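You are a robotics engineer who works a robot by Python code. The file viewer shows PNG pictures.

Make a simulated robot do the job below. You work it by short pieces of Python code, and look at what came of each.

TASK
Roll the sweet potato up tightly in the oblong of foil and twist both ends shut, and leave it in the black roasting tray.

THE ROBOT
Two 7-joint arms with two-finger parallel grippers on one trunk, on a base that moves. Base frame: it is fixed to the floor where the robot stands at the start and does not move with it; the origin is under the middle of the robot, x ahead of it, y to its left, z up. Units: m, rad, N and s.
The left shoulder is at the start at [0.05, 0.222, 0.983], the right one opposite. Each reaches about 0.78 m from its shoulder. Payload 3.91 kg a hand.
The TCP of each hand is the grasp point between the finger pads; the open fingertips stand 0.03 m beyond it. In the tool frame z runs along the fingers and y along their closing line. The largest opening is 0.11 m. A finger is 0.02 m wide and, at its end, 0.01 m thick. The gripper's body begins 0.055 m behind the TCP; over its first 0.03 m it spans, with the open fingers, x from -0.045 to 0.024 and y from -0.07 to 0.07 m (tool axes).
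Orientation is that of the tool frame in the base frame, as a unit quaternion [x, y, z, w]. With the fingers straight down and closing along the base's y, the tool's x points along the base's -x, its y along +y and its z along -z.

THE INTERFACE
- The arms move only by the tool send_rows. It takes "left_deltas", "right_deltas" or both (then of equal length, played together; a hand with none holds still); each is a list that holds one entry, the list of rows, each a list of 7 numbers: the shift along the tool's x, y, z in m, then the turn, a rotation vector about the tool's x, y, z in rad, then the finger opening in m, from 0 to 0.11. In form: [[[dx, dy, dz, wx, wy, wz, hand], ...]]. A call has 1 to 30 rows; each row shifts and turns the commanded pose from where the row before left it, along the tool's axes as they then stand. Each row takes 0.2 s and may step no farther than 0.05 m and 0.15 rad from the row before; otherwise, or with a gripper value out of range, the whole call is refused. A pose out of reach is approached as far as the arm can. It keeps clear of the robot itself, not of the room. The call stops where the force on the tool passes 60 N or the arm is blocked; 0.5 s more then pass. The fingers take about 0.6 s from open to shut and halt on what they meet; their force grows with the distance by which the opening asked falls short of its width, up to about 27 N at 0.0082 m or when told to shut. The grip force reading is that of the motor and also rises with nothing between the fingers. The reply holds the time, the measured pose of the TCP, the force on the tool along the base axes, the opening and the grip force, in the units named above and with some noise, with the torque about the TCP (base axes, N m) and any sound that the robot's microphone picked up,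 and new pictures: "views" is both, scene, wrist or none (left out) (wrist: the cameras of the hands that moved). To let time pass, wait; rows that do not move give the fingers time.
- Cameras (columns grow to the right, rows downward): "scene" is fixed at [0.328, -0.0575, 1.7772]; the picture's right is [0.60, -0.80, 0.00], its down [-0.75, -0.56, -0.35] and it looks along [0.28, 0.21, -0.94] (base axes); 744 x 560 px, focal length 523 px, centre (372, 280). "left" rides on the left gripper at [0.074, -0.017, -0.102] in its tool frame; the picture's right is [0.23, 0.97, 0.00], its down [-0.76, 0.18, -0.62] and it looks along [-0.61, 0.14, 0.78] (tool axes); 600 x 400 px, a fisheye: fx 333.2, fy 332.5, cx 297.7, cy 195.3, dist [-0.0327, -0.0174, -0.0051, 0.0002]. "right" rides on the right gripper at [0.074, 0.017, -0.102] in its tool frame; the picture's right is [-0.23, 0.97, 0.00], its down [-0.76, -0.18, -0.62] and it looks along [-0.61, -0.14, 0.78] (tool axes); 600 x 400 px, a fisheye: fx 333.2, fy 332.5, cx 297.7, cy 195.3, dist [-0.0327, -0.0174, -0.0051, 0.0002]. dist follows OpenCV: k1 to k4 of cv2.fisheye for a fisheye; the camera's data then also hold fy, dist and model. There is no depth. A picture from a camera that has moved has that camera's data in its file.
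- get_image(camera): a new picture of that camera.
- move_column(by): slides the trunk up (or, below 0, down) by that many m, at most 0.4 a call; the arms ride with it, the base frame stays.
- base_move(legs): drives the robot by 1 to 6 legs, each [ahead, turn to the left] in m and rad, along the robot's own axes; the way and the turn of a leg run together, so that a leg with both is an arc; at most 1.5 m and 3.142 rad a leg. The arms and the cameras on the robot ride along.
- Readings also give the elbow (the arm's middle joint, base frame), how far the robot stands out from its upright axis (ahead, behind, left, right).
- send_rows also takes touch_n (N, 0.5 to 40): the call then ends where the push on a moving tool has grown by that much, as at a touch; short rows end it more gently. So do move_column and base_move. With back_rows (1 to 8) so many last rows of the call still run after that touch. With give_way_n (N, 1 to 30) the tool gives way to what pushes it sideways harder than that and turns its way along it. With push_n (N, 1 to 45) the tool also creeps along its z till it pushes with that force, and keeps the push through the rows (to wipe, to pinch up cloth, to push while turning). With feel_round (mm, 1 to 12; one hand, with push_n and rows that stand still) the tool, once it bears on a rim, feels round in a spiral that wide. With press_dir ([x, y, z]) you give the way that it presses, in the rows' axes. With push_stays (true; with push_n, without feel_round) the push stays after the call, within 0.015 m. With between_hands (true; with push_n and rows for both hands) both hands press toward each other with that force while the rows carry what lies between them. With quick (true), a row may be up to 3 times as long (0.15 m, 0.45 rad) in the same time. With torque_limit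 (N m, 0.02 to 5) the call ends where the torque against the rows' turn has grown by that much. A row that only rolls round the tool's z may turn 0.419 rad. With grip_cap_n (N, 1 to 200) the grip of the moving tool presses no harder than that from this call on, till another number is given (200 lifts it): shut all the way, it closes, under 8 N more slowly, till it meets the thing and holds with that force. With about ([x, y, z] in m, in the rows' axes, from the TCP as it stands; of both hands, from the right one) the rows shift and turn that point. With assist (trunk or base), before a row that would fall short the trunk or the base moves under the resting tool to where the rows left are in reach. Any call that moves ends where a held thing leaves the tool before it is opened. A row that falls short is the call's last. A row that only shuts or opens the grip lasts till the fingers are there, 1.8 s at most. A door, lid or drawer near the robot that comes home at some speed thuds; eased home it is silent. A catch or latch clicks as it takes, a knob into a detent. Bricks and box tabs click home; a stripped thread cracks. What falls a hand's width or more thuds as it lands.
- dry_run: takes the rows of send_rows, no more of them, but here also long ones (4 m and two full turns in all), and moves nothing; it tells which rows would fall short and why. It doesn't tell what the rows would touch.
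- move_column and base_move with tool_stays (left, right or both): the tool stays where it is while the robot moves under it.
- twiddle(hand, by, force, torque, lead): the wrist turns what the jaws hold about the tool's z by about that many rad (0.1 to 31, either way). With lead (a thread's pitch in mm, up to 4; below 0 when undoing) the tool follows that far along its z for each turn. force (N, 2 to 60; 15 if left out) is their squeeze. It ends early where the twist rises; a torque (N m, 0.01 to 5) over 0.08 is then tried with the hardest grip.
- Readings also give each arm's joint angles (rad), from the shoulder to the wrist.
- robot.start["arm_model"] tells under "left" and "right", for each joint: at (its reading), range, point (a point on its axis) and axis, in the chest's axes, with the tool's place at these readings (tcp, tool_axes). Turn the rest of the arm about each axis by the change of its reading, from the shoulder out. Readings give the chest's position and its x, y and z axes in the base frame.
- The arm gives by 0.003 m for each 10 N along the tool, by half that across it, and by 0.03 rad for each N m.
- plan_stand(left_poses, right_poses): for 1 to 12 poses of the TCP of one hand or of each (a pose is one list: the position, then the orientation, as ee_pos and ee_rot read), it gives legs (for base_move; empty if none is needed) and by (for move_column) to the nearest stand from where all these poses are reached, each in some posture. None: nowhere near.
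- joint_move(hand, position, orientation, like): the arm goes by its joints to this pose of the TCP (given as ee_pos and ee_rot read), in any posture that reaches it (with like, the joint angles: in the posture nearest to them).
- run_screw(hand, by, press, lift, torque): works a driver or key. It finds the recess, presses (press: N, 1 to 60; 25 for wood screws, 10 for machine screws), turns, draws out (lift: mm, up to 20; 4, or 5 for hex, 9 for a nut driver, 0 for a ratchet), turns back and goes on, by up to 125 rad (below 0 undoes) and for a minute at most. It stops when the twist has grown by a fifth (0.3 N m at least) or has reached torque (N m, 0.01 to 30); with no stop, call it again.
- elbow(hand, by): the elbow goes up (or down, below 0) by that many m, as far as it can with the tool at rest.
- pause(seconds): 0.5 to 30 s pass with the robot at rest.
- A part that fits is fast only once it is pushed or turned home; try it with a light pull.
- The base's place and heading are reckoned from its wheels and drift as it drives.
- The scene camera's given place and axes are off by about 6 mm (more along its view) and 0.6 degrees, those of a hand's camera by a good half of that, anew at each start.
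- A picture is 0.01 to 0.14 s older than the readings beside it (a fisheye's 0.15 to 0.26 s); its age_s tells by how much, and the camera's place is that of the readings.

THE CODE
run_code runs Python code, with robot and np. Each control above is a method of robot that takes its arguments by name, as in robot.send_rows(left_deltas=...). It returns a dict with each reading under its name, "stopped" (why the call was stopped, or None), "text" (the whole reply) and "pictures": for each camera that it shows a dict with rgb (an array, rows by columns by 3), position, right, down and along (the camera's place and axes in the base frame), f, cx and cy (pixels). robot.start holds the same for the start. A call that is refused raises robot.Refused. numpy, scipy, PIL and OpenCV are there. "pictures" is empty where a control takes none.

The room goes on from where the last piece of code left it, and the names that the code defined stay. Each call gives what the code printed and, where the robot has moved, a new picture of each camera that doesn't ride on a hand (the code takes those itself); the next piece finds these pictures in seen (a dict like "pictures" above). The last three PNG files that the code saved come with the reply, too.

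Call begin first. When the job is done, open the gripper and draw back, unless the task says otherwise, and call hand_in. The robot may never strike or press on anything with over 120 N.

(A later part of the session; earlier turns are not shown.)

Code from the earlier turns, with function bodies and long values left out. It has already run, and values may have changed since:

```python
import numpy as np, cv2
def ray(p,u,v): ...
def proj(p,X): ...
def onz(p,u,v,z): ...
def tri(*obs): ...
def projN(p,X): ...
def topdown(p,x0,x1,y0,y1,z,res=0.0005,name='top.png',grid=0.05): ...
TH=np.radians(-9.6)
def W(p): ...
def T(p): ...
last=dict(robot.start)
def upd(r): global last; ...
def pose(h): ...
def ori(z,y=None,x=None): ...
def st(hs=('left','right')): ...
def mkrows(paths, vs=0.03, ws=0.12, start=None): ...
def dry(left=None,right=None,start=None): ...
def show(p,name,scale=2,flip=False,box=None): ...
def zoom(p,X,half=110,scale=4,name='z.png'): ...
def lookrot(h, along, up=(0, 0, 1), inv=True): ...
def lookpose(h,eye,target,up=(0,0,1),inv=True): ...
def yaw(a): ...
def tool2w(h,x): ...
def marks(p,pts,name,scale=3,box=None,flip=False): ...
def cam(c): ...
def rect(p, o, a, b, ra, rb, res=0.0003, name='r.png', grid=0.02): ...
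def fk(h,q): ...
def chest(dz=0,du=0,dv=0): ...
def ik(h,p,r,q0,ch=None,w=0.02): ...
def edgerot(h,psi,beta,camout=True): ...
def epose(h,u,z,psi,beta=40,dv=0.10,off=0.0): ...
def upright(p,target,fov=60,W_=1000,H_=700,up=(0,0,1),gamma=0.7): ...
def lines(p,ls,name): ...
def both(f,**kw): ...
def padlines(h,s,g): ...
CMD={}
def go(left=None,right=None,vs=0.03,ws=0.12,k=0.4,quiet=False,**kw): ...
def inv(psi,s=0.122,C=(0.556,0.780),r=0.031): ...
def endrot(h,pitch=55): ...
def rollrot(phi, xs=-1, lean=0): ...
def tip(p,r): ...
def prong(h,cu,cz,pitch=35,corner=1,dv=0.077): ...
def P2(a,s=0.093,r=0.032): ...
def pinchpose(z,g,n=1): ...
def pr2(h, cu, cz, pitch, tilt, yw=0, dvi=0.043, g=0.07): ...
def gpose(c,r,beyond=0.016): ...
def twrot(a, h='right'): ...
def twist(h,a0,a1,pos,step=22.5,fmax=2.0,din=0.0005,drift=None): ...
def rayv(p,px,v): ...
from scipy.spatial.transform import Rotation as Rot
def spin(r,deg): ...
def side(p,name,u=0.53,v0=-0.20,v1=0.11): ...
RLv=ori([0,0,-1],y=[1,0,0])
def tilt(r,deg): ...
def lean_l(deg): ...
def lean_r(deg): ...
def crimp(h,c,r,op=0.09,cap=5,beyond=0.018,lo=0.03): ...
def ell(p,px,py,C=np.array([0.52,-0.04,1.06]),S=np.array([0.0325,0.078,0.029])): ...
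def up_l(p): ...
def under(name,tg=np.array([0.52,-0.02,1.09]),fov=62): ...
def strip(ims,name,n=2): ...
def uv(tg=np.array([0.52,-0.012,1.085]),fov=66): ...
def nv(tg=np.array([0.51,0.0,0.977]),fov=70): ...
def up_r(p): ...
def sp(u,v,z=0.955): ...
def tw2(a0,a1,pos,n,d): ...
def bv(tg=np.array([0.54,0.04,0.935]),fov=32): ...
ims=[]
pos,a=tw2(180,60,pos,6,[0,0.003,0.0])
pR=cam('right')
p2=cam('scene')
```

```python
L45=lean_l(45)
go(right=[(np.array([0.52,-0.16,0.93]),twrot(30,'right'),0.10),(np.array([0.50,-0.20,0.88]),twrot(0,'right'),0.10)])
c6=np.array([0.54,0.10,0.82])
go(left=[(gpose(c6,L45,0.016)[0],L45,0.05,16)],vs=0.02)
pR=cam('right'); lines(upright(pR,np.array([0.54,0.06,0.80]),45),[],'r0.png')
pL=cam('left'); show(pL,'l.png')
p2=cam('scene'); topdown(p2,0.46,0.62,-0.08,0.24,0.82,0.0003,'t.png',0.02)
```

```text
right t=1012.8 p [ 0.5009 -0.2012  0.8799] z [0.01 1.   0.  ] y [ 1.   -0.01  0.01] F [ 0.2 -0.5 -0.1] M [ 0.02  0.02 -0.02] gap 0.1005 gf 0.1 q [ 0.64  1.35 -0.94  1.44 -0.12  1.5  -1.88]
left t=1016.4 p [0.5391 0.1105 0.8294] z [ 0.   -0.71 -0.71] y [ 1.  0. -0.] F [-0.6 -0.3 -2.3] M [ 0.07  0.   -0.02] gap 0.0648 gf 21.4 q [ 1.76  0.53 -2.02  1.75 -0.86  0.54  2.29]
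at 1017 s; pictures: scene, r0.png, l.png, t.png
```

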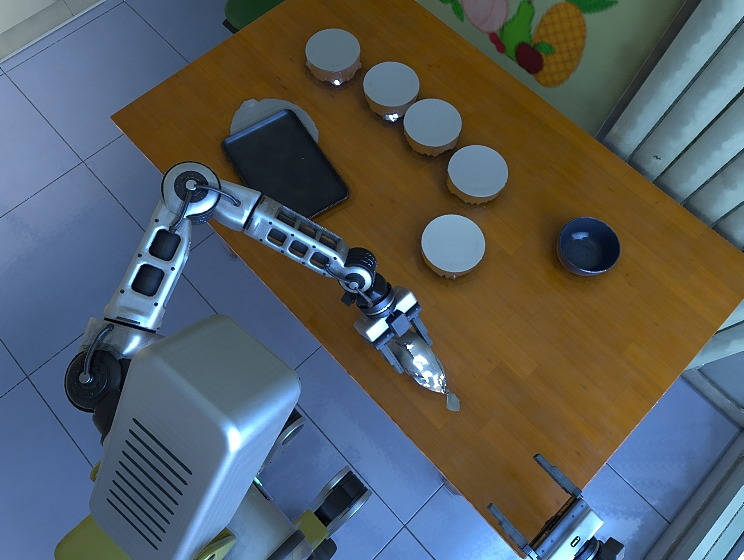

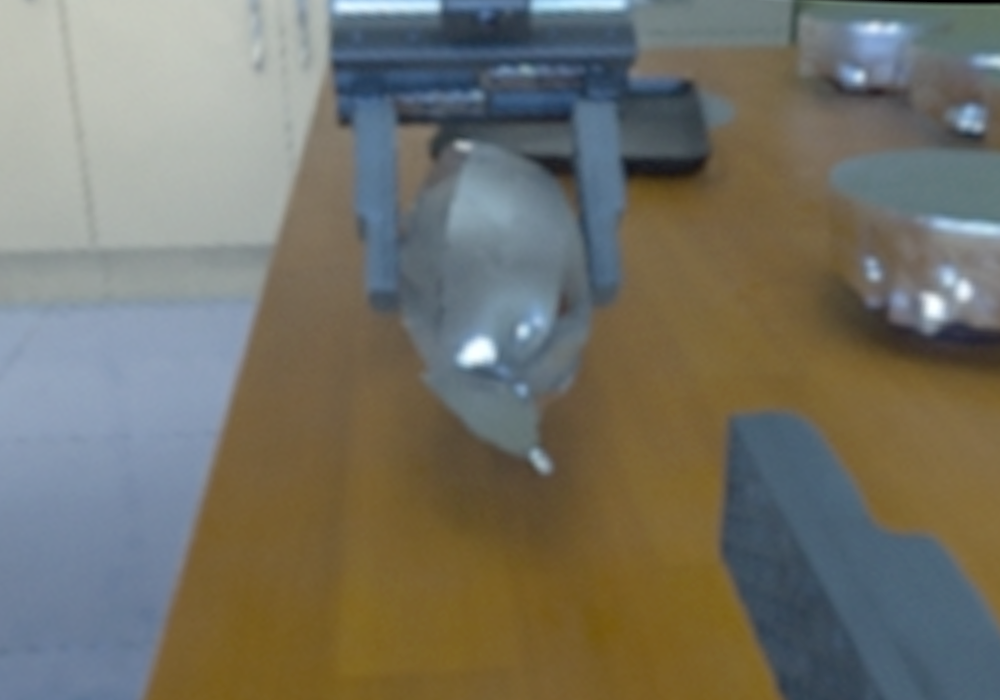

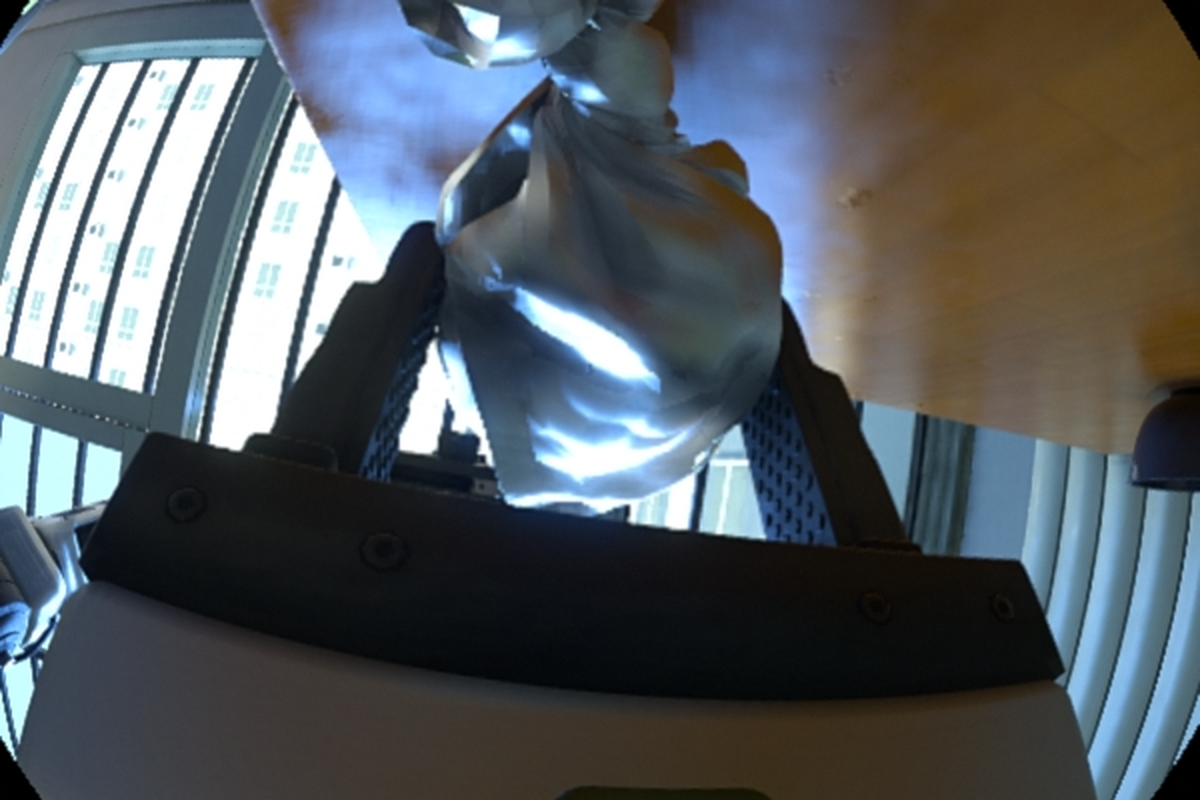

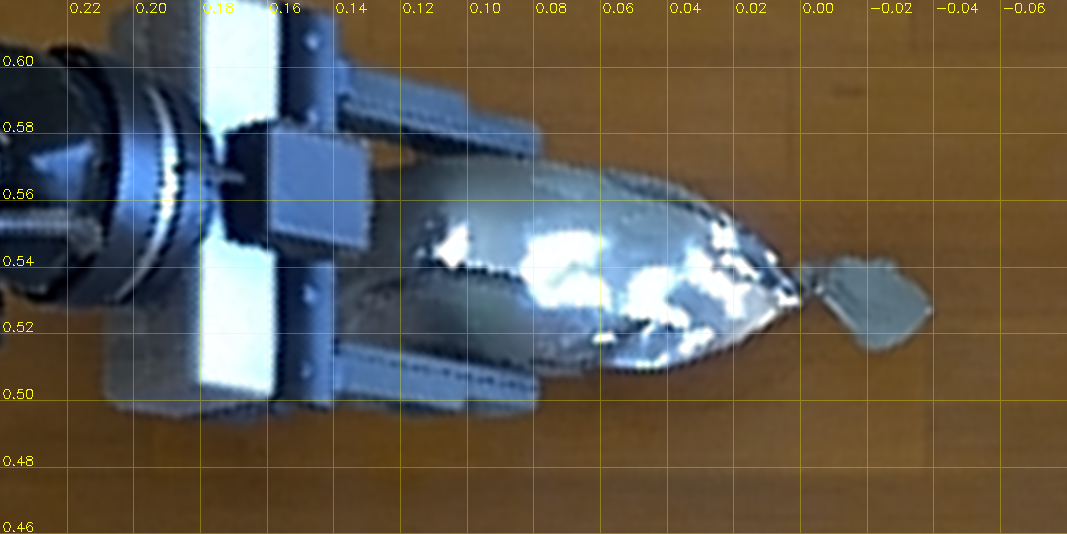

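```python
uR=upright(pR,np.array([0.54,0.06,0.80]),45)
print(tri((uR,512,385),sp(0.532,-0.001,0.82)))
go(left=[(gpose(np.array([0.54,0.10,0.795]),L45,0.016)[0],L45,0.05,6)],vs=0.02)
go(left=[(gpose(np.array([0.54,0.10,0.772]),L45,0.016)[0],L45,0.05,16)],touch_n=2.2)
r=robot.pause(seconds=1.0); upd(r); print(r.get('left_mean force'))
pR=cam('right'); lines(upright(pR,np.array([0.54,0.06,0.79]),45),[],'r0.png')
```

```text
(array([ 0.5362, -0.0009,  0.8148]), [array([-11.1,   2.4]), array([ 1.2, -1.2])])
left t=1018.0 p [0.5404 0.1098 0.8042] z [ 0.   -0.71 -0.71] y [ 1.  0. -0.] F [ 0.  -0.2 -2. ] M [ 0.07 -0.01  0.  ] gap 0.0648 gf 20.9 q [ 1.71  0.52 -2.04  1.74 -0.88  0.5   2.27]
["stopped in row 12 (left hand): the force on the tool changed by as much as was asked; the commanded pose now lies on the row's line, as far along as the tool got"]
STOPPED
left t=1020.9 p [0.5416 0.111  0.7919] z [ 0.   -0.71 -0.71] y [ 1.  0. -0.] F [-0.4  0.1 -0.7] M [0.01 0.02 0.06] gap 0.0648 gf 21.1 q [ 1.67  0.51 -2.04  1.71 -0.88  0.5   2.24]
[-0.14, 0.18, -1.56]
at 1022 s; pictures: scene, r0.png
```

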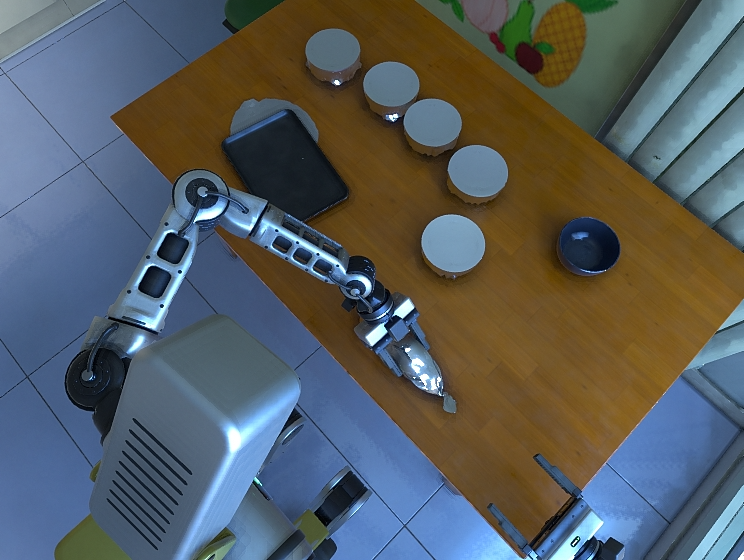

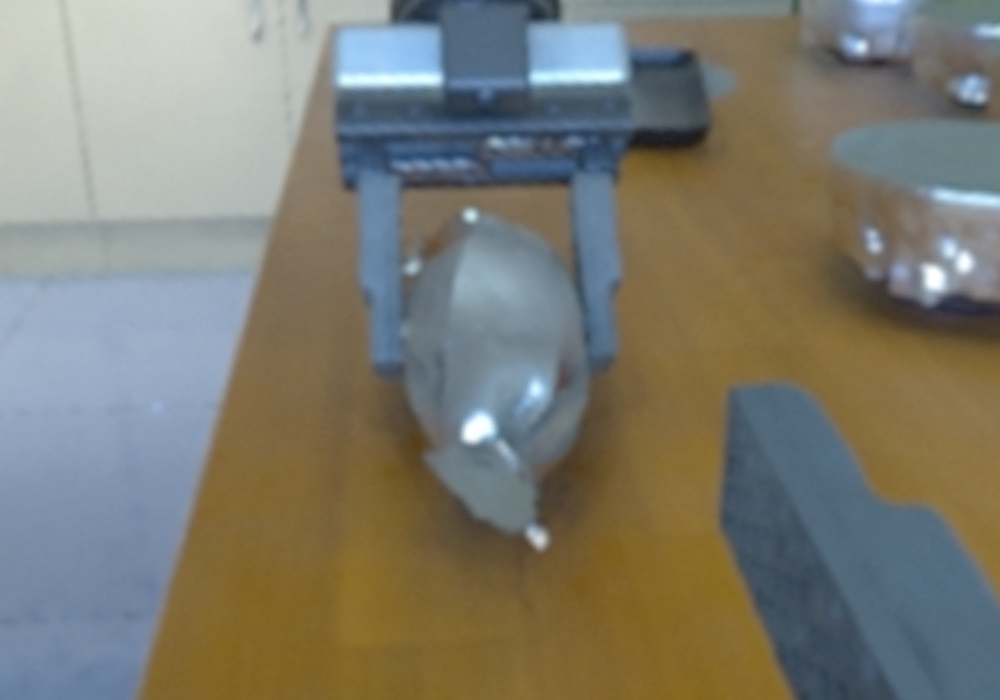

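```python
for i in range(3):
    pl=pose('left')[0]
    go(left=[(pl-np.array([0,0,0.003]),L45,0.05,5)],touch_n=3.0)
    r=robot.pause(seconds=1.0); upd(r); f=r.get('left_mean force'); print(f)
    if f[2]>-0.9: break
pl=pose('left')[0]
go(left=[(None,None,0.069,3),(None,None,0.08,4),(None,None,0.10,3),(pl+np.array([0,0.01,0.07]),None,0.10,6),(np.array([0.54,0.15,0.93]),RLv,0.10)],vs=0.025)
pL=cam('left'); topdown(pL,0.46,0.62,-0.08,0.26,0.78,0.0003,'l.png',0.02)
pR=cam('right'); lines(upright(pR,np.array([0.54,0.06,0.79]),45),[],'r0.png')
p2=cam('scene'); topdown(p2,0.46,0.62,-0.08,0.26,0.78,0.0003,'t.png',0.02)
```

```text
["stopped in row 5 (left hand): the force on the tool changed by as much as was asked; the commanded pose now lies on the row's line, as far along as the tool got"]
STOPPED
left t=1024.5 p [0.541  0.111  0.7896] z [-0.   -0.71 -0.71] y [ 1.  0. -0.] F [-0.  -0.5  0.4] M [0.   0.   0.02] gap 0.0648 gf 21.4 q [ 1.67  0.51 -2.04  1.71 -0.88  0.49  2.24]
[-0.08, 0.33, -0.1]
left t=1030.7 p [0.5394 0.1487 0.9298] z [ 0.  0. -1.] y [ 1. -0.  0.] F [ 0.8 -0.7  0.9] M [-0.01  0.03  0.04] gap 0.1002 gf 0.0 q [ 2.26  0.16 -2.16  1.57 -0.85  1.23  2.61]
at 1031 s; pictures: scene, l.png, r0.png, t.png
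```

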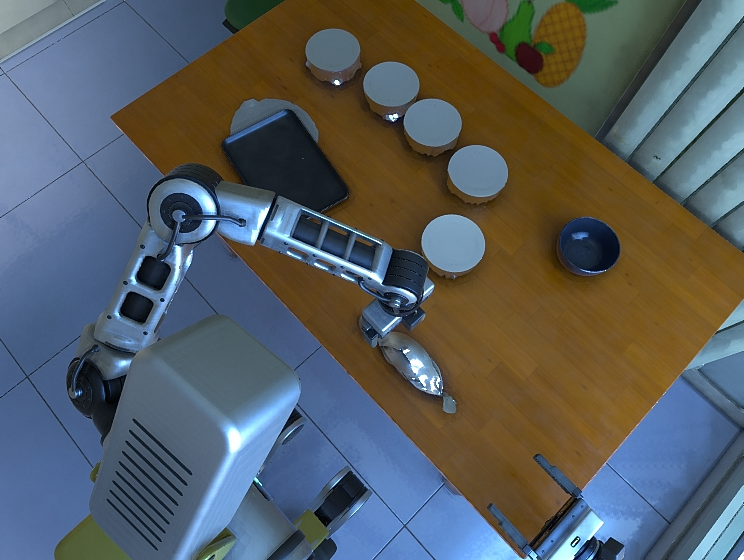

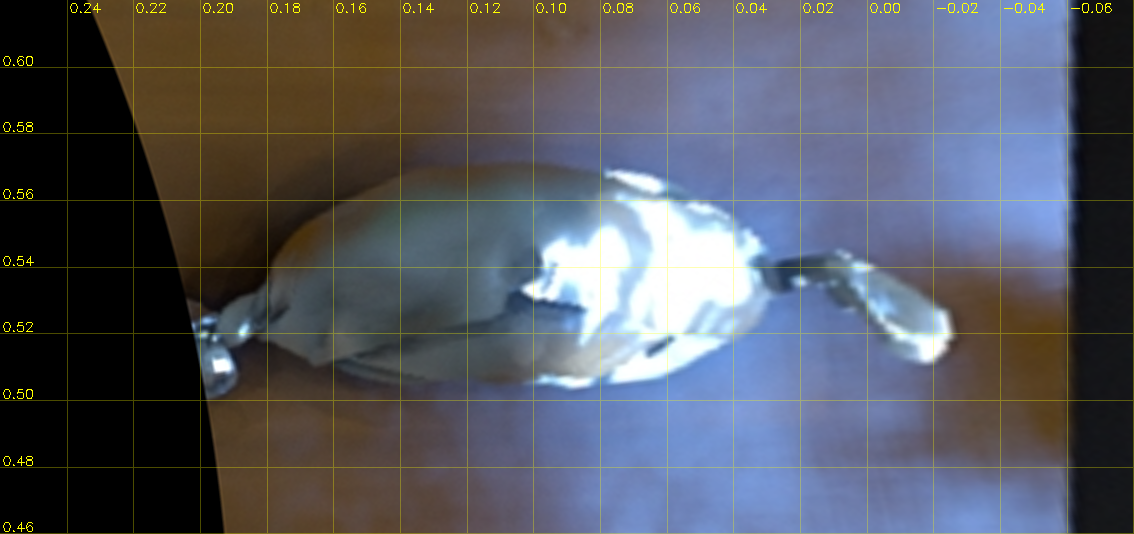

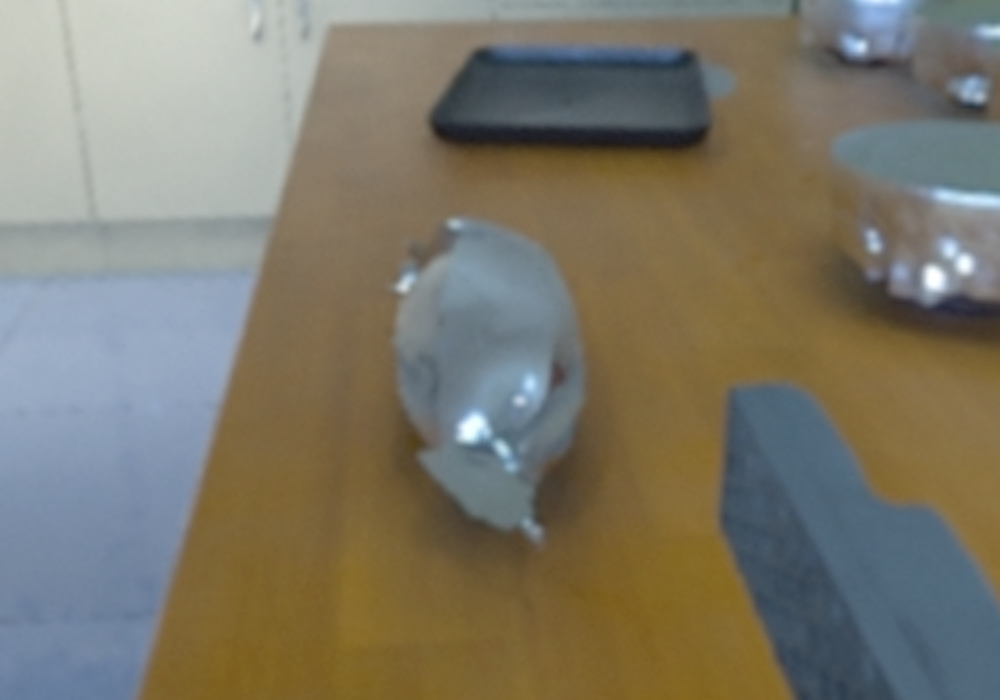

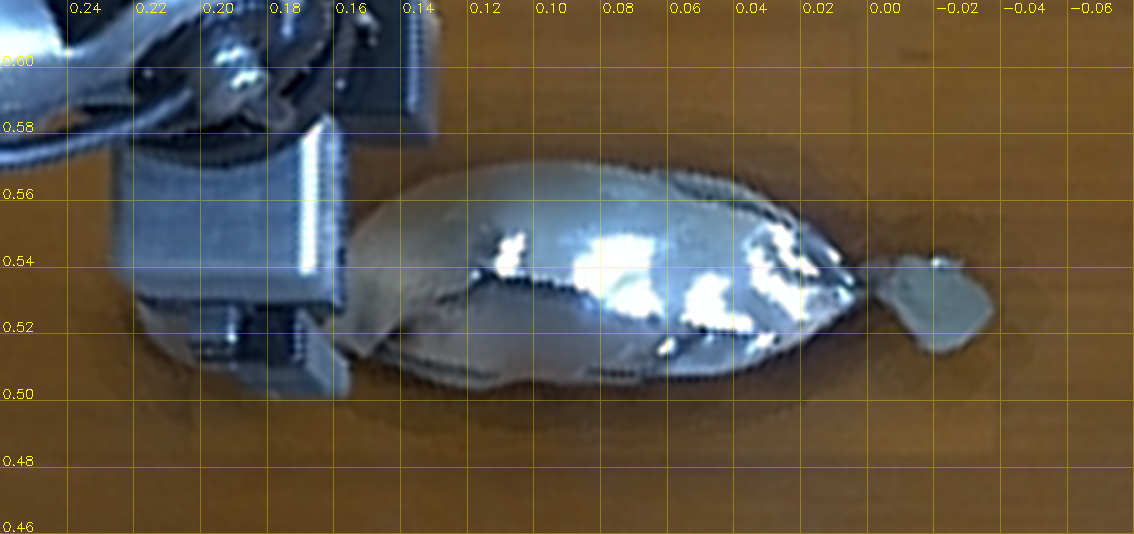

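```python
go(left=[(np.array([0.54,0.17,0.93]),RLv,0.10,3),(None,None,None,3)])
wp=[(np.array([0.47,-0.15,0.90]),twrot(-30,'right'),0.11),(np.array([0.44,-0.06,0.87]),Rot.from_euler('z',-35,degrees=True)*twrot(-70,'right'),0.11)]
d=dry(right=wp)
if 'short' not in d['text']: go(right=wp+[(None,None,None,3)])
pL=cam('left'); topdown(pL,0.46,0.62,-0.08,0.26,0.78,0.0003,'l.png',0.02)
pR=cam('right'); print(pR['position']); rect(pR,np.array([0.538,0,0]),np.array([0,-1,0]),np.array([0,0,1]),(-0.24,0.06),(0.73,0.85),0.00025,'r.png',0.02)
```

```text
left t=1031.9 p [0.5396 0.1687 0.9307] z [-0. -0. -1.] y [ 1. -0. -0.] F [-0.7  0.5  0.3] M [0.   0.03 0.  ] gap 0.1002 gf 0.1 q [ 2.26  0.23 -2.17  1.61 -0.86  1.22  2.58]
every row is in reach
right t=1036.6 p [ 0.4404 -0.0603  0.8711] z [0.57 0.82 0.01] y [ 0.28 -0.2   0.94] F [-0.4  0.2 -0.8] M [-0.01 -0.    0.01] gap 0.1086 gf 0.1 q [-0.53  0.58  0.3   2.37 -1.21  0.75 -2.37]
[ 0.3326 -0.1044  0.9086]
at 1037 s; pictures: scene, l.png, r.png
```

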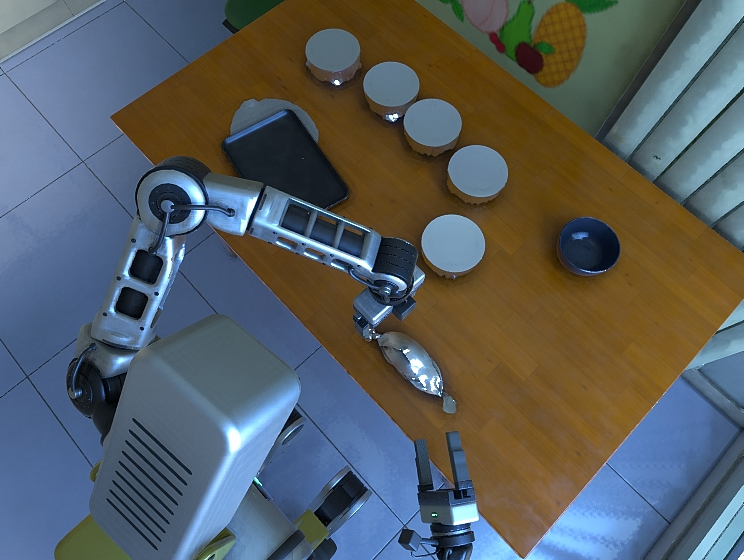

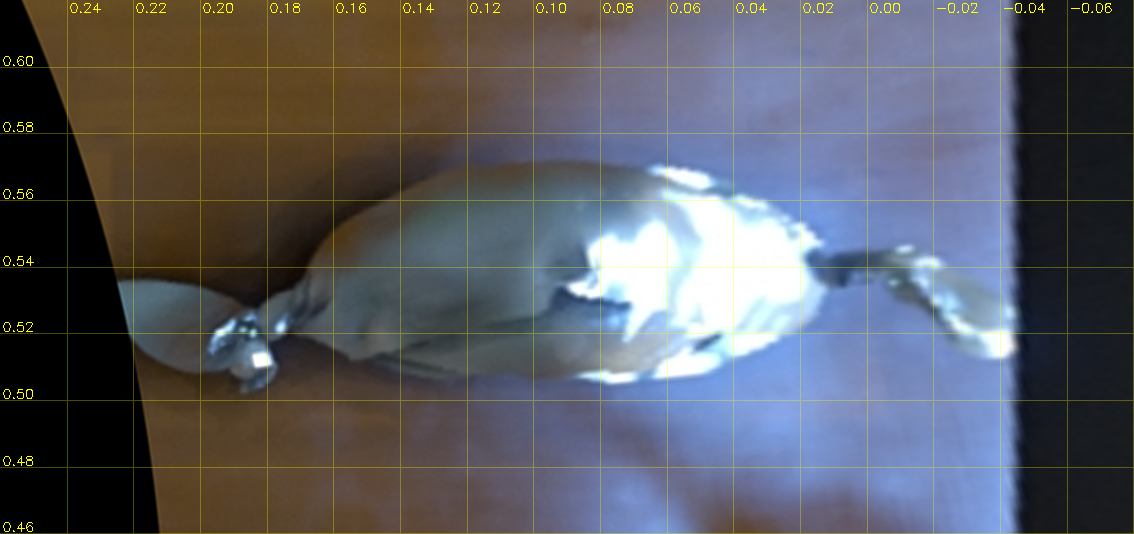

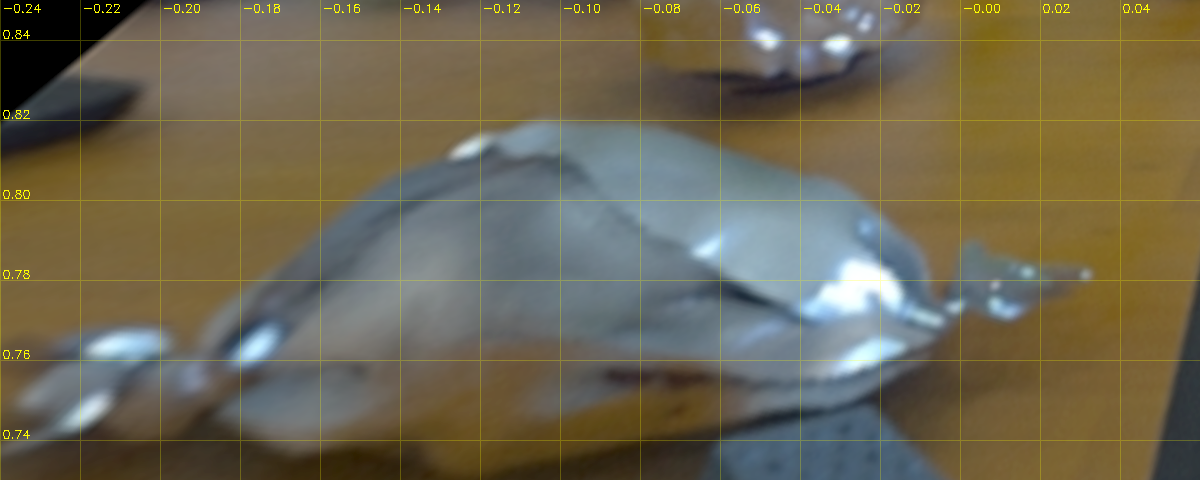

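```python
go(right=[(np.array([0.42,-0.10,0.90]),None,0.10)])
c=np.array([0.539,0.087,0.779])
tp=gpose(c,RLv,0.016)[0]
go(left=[(tp+np.array([0,0,0.07]),RLv,0.095),(tp,RLv,0.095,7)],vs=0.02)
go(left=[(None,None,0.072,4),(None,None,0.05,6),(None,None,0.05,3)],grip_cap_n=17)
go(left=[(tp+np.array([0,0,0.07]),RLv,0.05,10),(None,None,None,5)],vs=0.015)
pR=cam('right'); rect(pR,np.array([0.538,0,0]),np.array([0,-1,0]),np.array([0,0,1]),(-0.24,0.06),(0.79,0.91),0.00025,'r.png',0.02)
topdown(p2,0.48,0.80,0.40,0.82,0.766,0.0004,'t.png',0.02) if False else None
```

```text
right t=1037.5 p [ 0.4204 -0.0981  0.9002] z [0.58 0.82 0.01] y [ 0.28 -0.2   0.94] F [ 0.5 -0.3  0.1] M [ 0.01  0.   -0.01] gap 0.1007 gf 0.1 q [-0.62  0.58  0.55  2.4  -1.05  0.87 -2.35]
left t=1040.4 p [0.5394 0.0874 0.7942] z [-0.  0. -1.] y [ 1. -0. -0.] F [-1.2  0.4 -0.2] M [-0.04 -0.02  0.01] gap 0.0945 gf 0.0 q [ 1.99 -0.08 -2.26  1.44 -0.96  0.99  2.73]
left t=1043.3 p [0.5391 0.0875 0.7941] z [ 0.01 -0.   -1.  ] y [ 1.   -0.    0.01] F [-0.2  0.3  0.1] M [ 0.02 -0.01  0.  ] gap 0.065 gf 16.2 q [ 1.99 -0.08 -2.26  1.45 -0.96  0.98  2.74]
left t=1046.4 p [0.5401 0.0876 0.8633] z [ 0.  0. -1.] y [1. 0. 0.] F [ 1.2 -1.1 -2.1] M [-0.03  0.01 -0.02] gap 0.065 gf 15.9 q [ 2.11 -0.04 -2.18  1.45 -0.88  1.11  2.7 ]
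at 1047 s; pictures: scene, r.png
```

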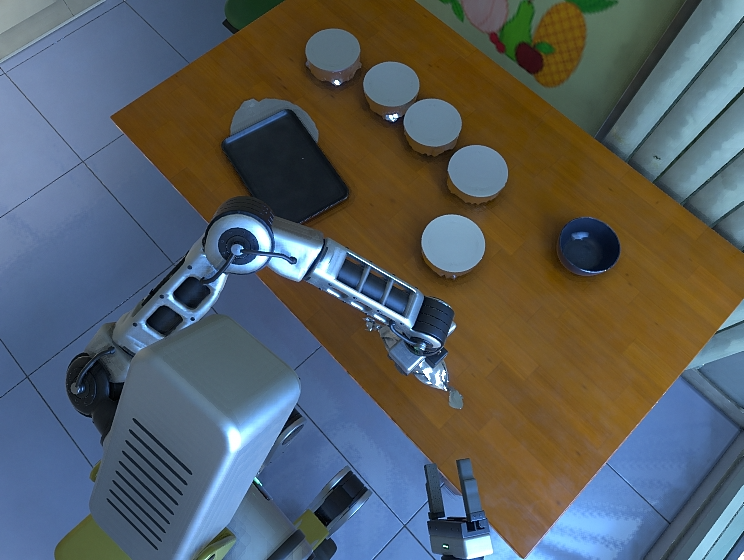

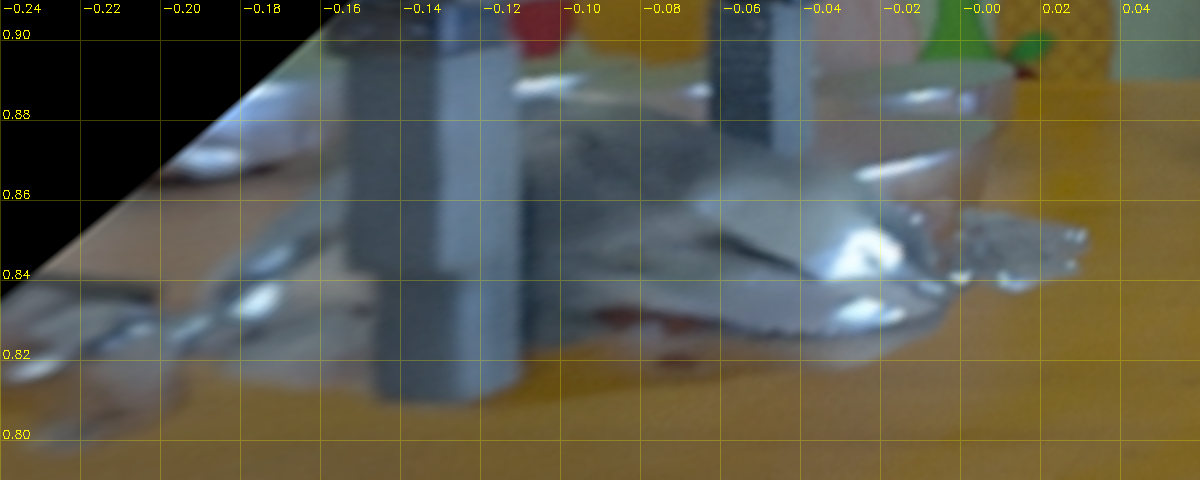

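```python
RT=Rot.from_euler('z',21.5,degrees=True)*RLv
cT=np.array([0.654,0.605,0.835])
wp=[(np.array([0.54,0.12,0.89]),RLv,0.05),(np.array([0.57,0.42,0.89]),RLv,0.05),(gpose(cT+np.array([0,0,0.03]),RT,0.016)[0],RT,0.05),(gpose(cT,RT,0.016)[0],RT,0.05,4),(gpose(cT-np.array([0,0,0.06]),RT,0.016)[0],RT,0.05)]
d=dry(left=wp)
if 'short' not in d['text']:
    go(left=wp[:-1]+[(None,None,None,3)],vs=0.018,ws=0.05)
    p2=cam('scene'); topdown(p2,0.48,0.80,0.40,0.82,0.766,0.0004,'t.png',0.02)
    pL=cam('left'); show(pL,'l.png')
```

```text
left hand would fall short: row 1, 2, 3, 4, 5, 6, 7, 8, 9, 10, 11 (row 1: the arm would meet the robot's body; short by 0.059 m and 0.105 rad; no clear posture reaches the last pose from here; with assist the robot looks for a place from which the rows are in reach)
at 1047 s; pictures: scene
```

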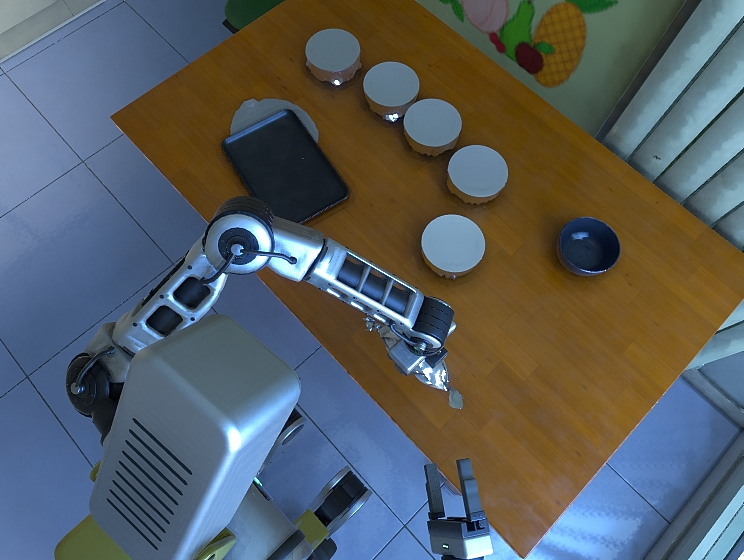

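```python
print(T(np.array(last['left_elbow'])))
r=robot.elbow(hand='left',by=-0.08); upd(r); CMD.clear(); print(r['stopped'],T(np.array(last['left_elbow']))); st()
d=dry(left=wp)
```

```text
[ 0.0602  0.5169 -1.1682]
None [ 0.0752  0.563  -1.0851]
left t=1047.6 p [-0.2039  0.508  -0.8632] z [ 0. -0.  1.] y [-0.51  0.86  0.  ] F [-0.4  0.4  1.5] M [-0.01 -0.01  0.04] gap 0.065 gf 16.3 q [ 1.78  0.1  -1.75  1.45 -1.34  1.44  2.87]
right t=1047.6 p [-0.3012  0.3099 -0.8997] z [ 0.4   0.92 -0.01] y [-0.32  0.13 -0.94] F [ 0.  -0.6 -0.6] M [ 0.    0.02 -0.05] gap 0.1007 gf 0.0 q [-0.62  0.57  0.55  2.4  -1.05  0.87 -2.35]
left hand would fall short: row 1, 2, 3, 4, 5, 6, 7, 8, 9, 10, 11 (row 1: the arm would meet the robot's body; short by 0.059 m and 0.087 rad; no clear posture reaches the last pose from here; with assist the robot looks for a place from which the rows are in reach)
at 1048 s; pictures: scene
```

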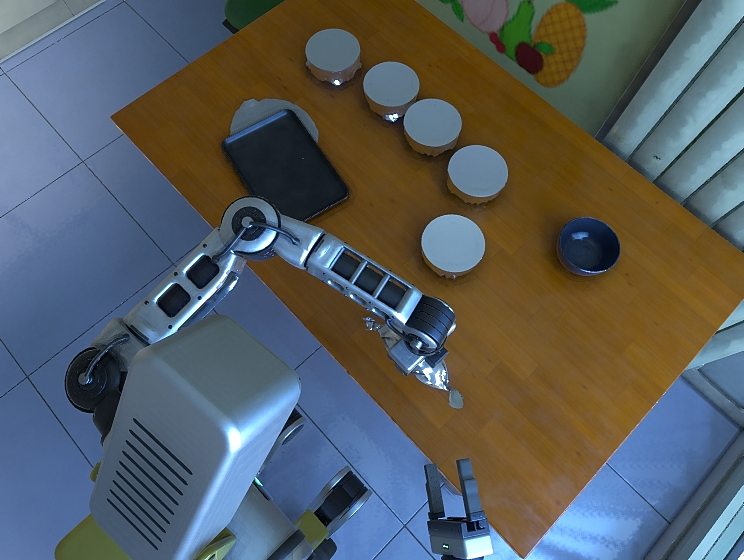

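```python
Rtray=RT
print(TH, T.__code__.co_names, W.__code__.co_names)
RT=Rot.from_euler('z',TH if abs(TH)<1 else np.radians(TH))
CMD.clear(); st()
print(T(np.array(last['left_elbow'])))
wp=[(np.array([0.54,0.12,0.89]),RLv,0.05),(np.array([0.57,0.42,0.89]),RLv,0.05),(gpose(cT+np.array([0,0,0.03]),Rtray,0.016)[0],Rtray,0.05),(gpose(cT,Rtray,0.016)[0],Rtray,0.05,4),(gpose(cT-np.array([0,0,0.06]),Rtray,0.016)[0],Rtray,0.05)]
print([w[0] for w in wp]); print(Rtray.as_matrix().round(2))
d=dry(left=wp)
```

```text
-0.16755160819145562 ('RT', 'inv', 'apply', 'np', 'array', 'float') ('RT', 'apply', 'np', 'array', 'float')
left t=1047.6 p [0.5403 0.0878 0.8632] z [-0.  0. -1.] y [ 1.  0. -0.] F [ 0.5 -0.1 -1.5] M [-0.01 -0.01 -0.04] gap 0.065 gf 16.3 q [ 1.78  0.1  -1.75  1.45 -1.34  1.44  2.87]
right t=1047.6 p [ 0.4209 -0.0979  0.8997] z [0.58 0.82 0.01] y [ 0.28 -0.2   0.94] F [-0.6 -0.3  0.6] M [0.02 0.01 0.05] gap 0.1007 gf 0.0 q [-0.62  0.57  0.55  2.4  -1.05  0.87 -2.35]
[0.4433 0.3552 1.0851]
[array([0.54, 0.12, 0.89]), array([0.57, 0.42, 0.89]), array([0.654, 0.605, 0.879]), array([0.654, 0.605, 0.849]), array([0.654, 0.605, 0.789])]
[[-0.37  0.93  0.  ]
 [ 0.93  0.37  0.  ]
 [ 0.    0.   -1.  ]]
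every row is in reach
at 1048 s; pictures: scene
```

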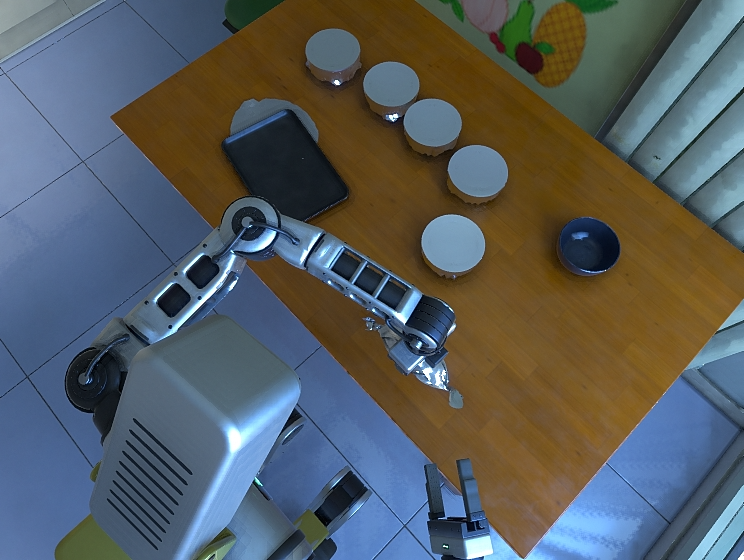

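```python
p2=cam('scene'); topdown(p2,0.48,0.80,0.40,0.82,0.766,0.0004,'t0.png',0.02)
go(left=wp[:-1]+[(None,None,None,3)],vs=0.018,ws=0.05)
p2=cam('scene'); topdown(p2,0.48,0.80,0.40,0.82,0.766,0.0004,'t.png',0.02)
pL=cam('left'); show(pL,'l.png')
```

```text
left t=1056.2 p [0.6561 0.6039 0.8489] z [ 0. -0. -1.] y [ 0.93  0.36 -0.  ] F [ 0.3 -0.5 -2. ] M [-0.01 -0.    0.02] gap 0.065 gf 16.2 q [ 1.66  0.76 -1.77  0.63 -1.42  1.54  1.78]
at 1056 s; pictures: scene, t0.png, t.png, l.png
```

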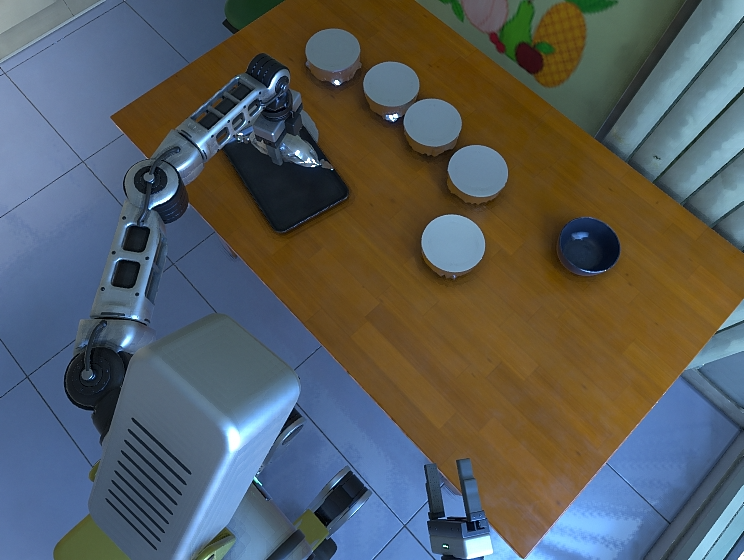

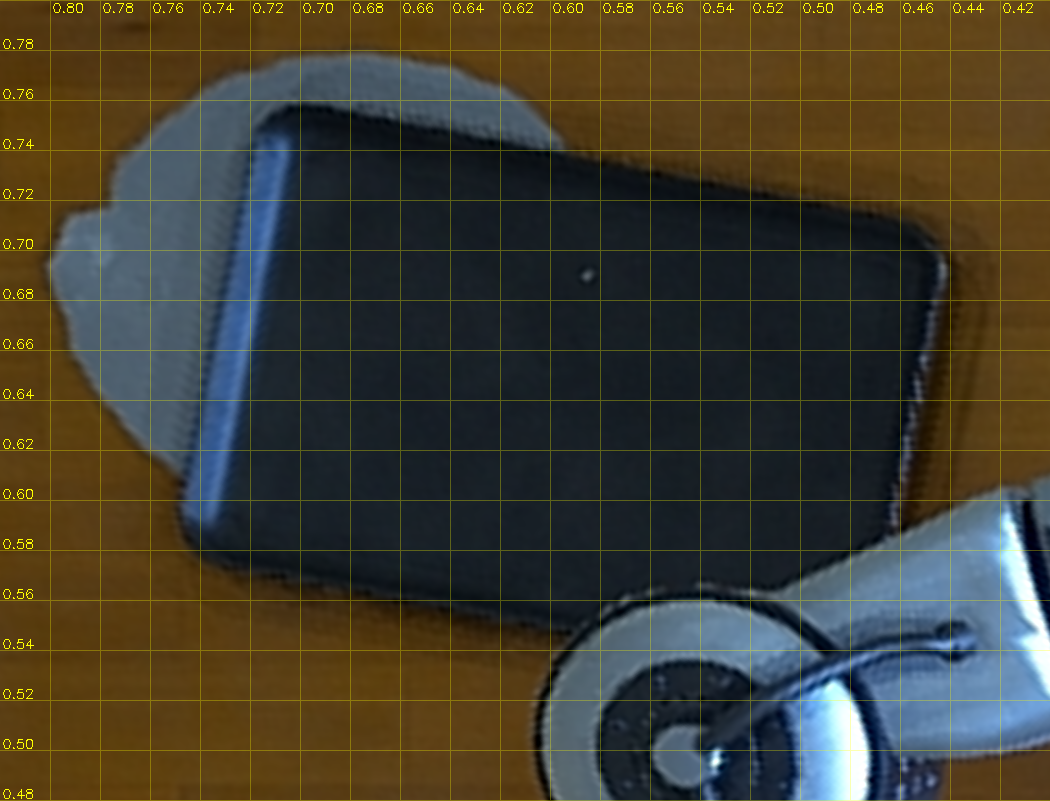

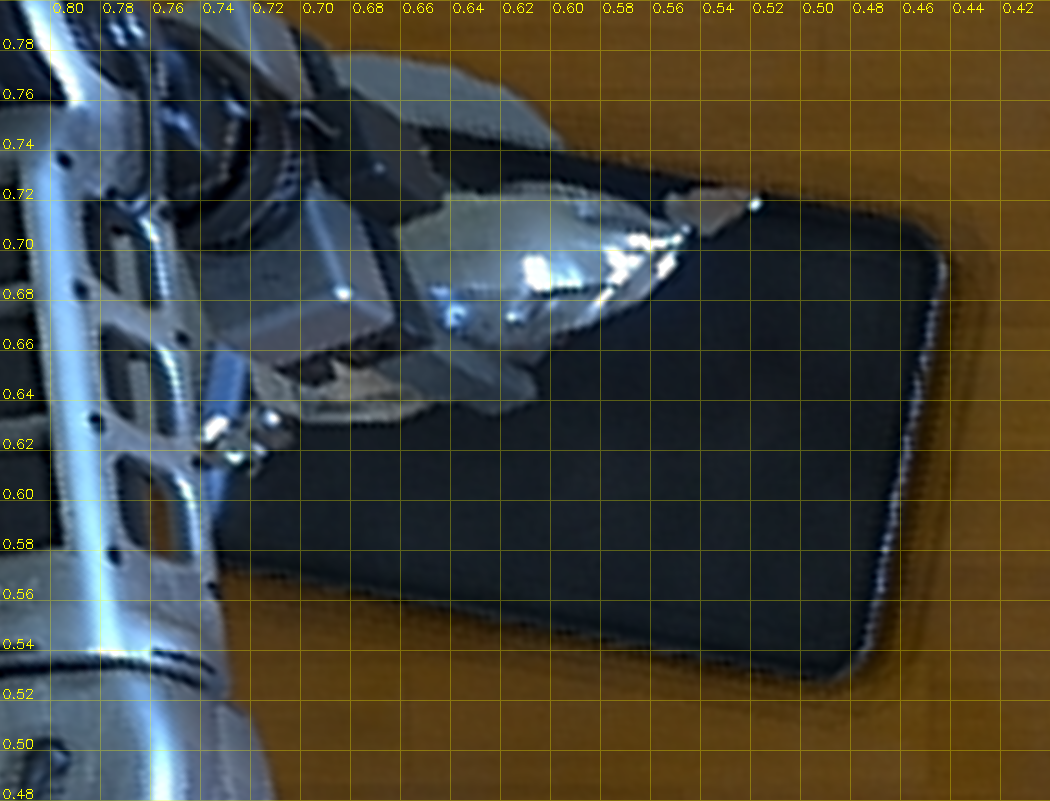

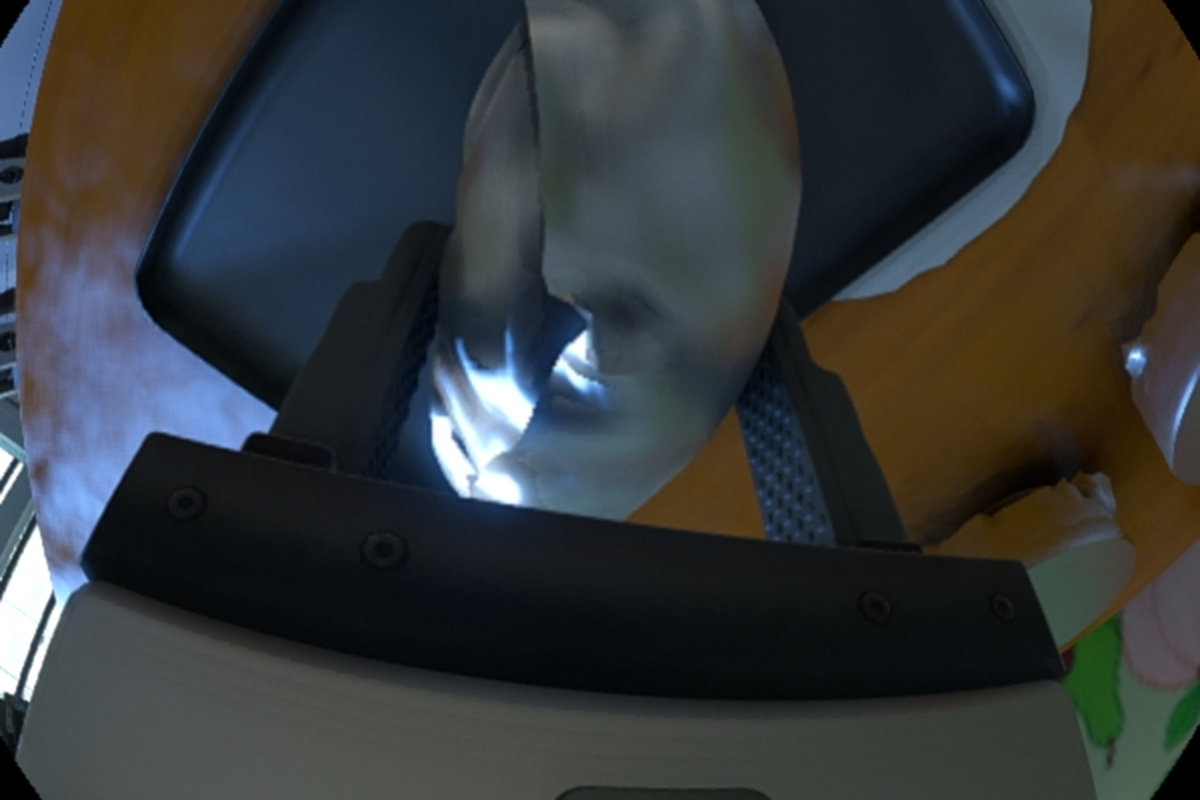

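```python
cT=np.array([0.648,0.597,0.805])
go(left=[(gpose(cT,Rtray,0.016)[0],Rtray,0.05,8),(None,None,None,2)],vs=0.015)
p2=cam('scene'); topdown(p2,0.48,0.80,0.40,0.82,0.766,0.0004,'t0.png',0.02)
go(left=[(gpose(np.array([0.648,0.597,0.776]),Rtray,0.016)[0],Rtray,0.05,20)],touch_n=2.5)
r=robot.pause(seconds=1.0); upd(r); print(r.get('left_mean force'))
p2=cam('scene'); topdown(p2,0.48,0.80,0.40,0.82,0.766,0.0004,'t.png',0.02)
pL=cam('left'); show(pL,'l.png')
```

```text
left t=1058.3 p [0.6488 0.5951 0.8184] z [ 0. -0. -1.] y [0.93 0.36 0.  ] F [ 0.4 -0.1 -1.8] M [0.01 0.02 0.02] gap 0.065 gf 15.8 q [ 1.61  0.82 -1.77  0.75 -1.42  1.47  1.84]
["stopped in row 16 (left hand): the force on the tool changed by as much as was asked; the commanded pose now lies on the row's line, as far along as the tool got"]
STOPPED
left t=1061.9 p [0.6471 0.5964 0.7989] z [-0. -0. -1.] y [ 0.93  0.36 -0.  ] F [-0.2  0.1 -1.8] M [-0.02  0.02  0.01] gap 0.065 gf 15.8 q [ 1.57  0.81 -1.77  0.73 -1.42  1.44  1.84]
[-0.03, -0.07, -1.59]
at 1063 s; pictures: scene, t0.png, t.png, l.png
```

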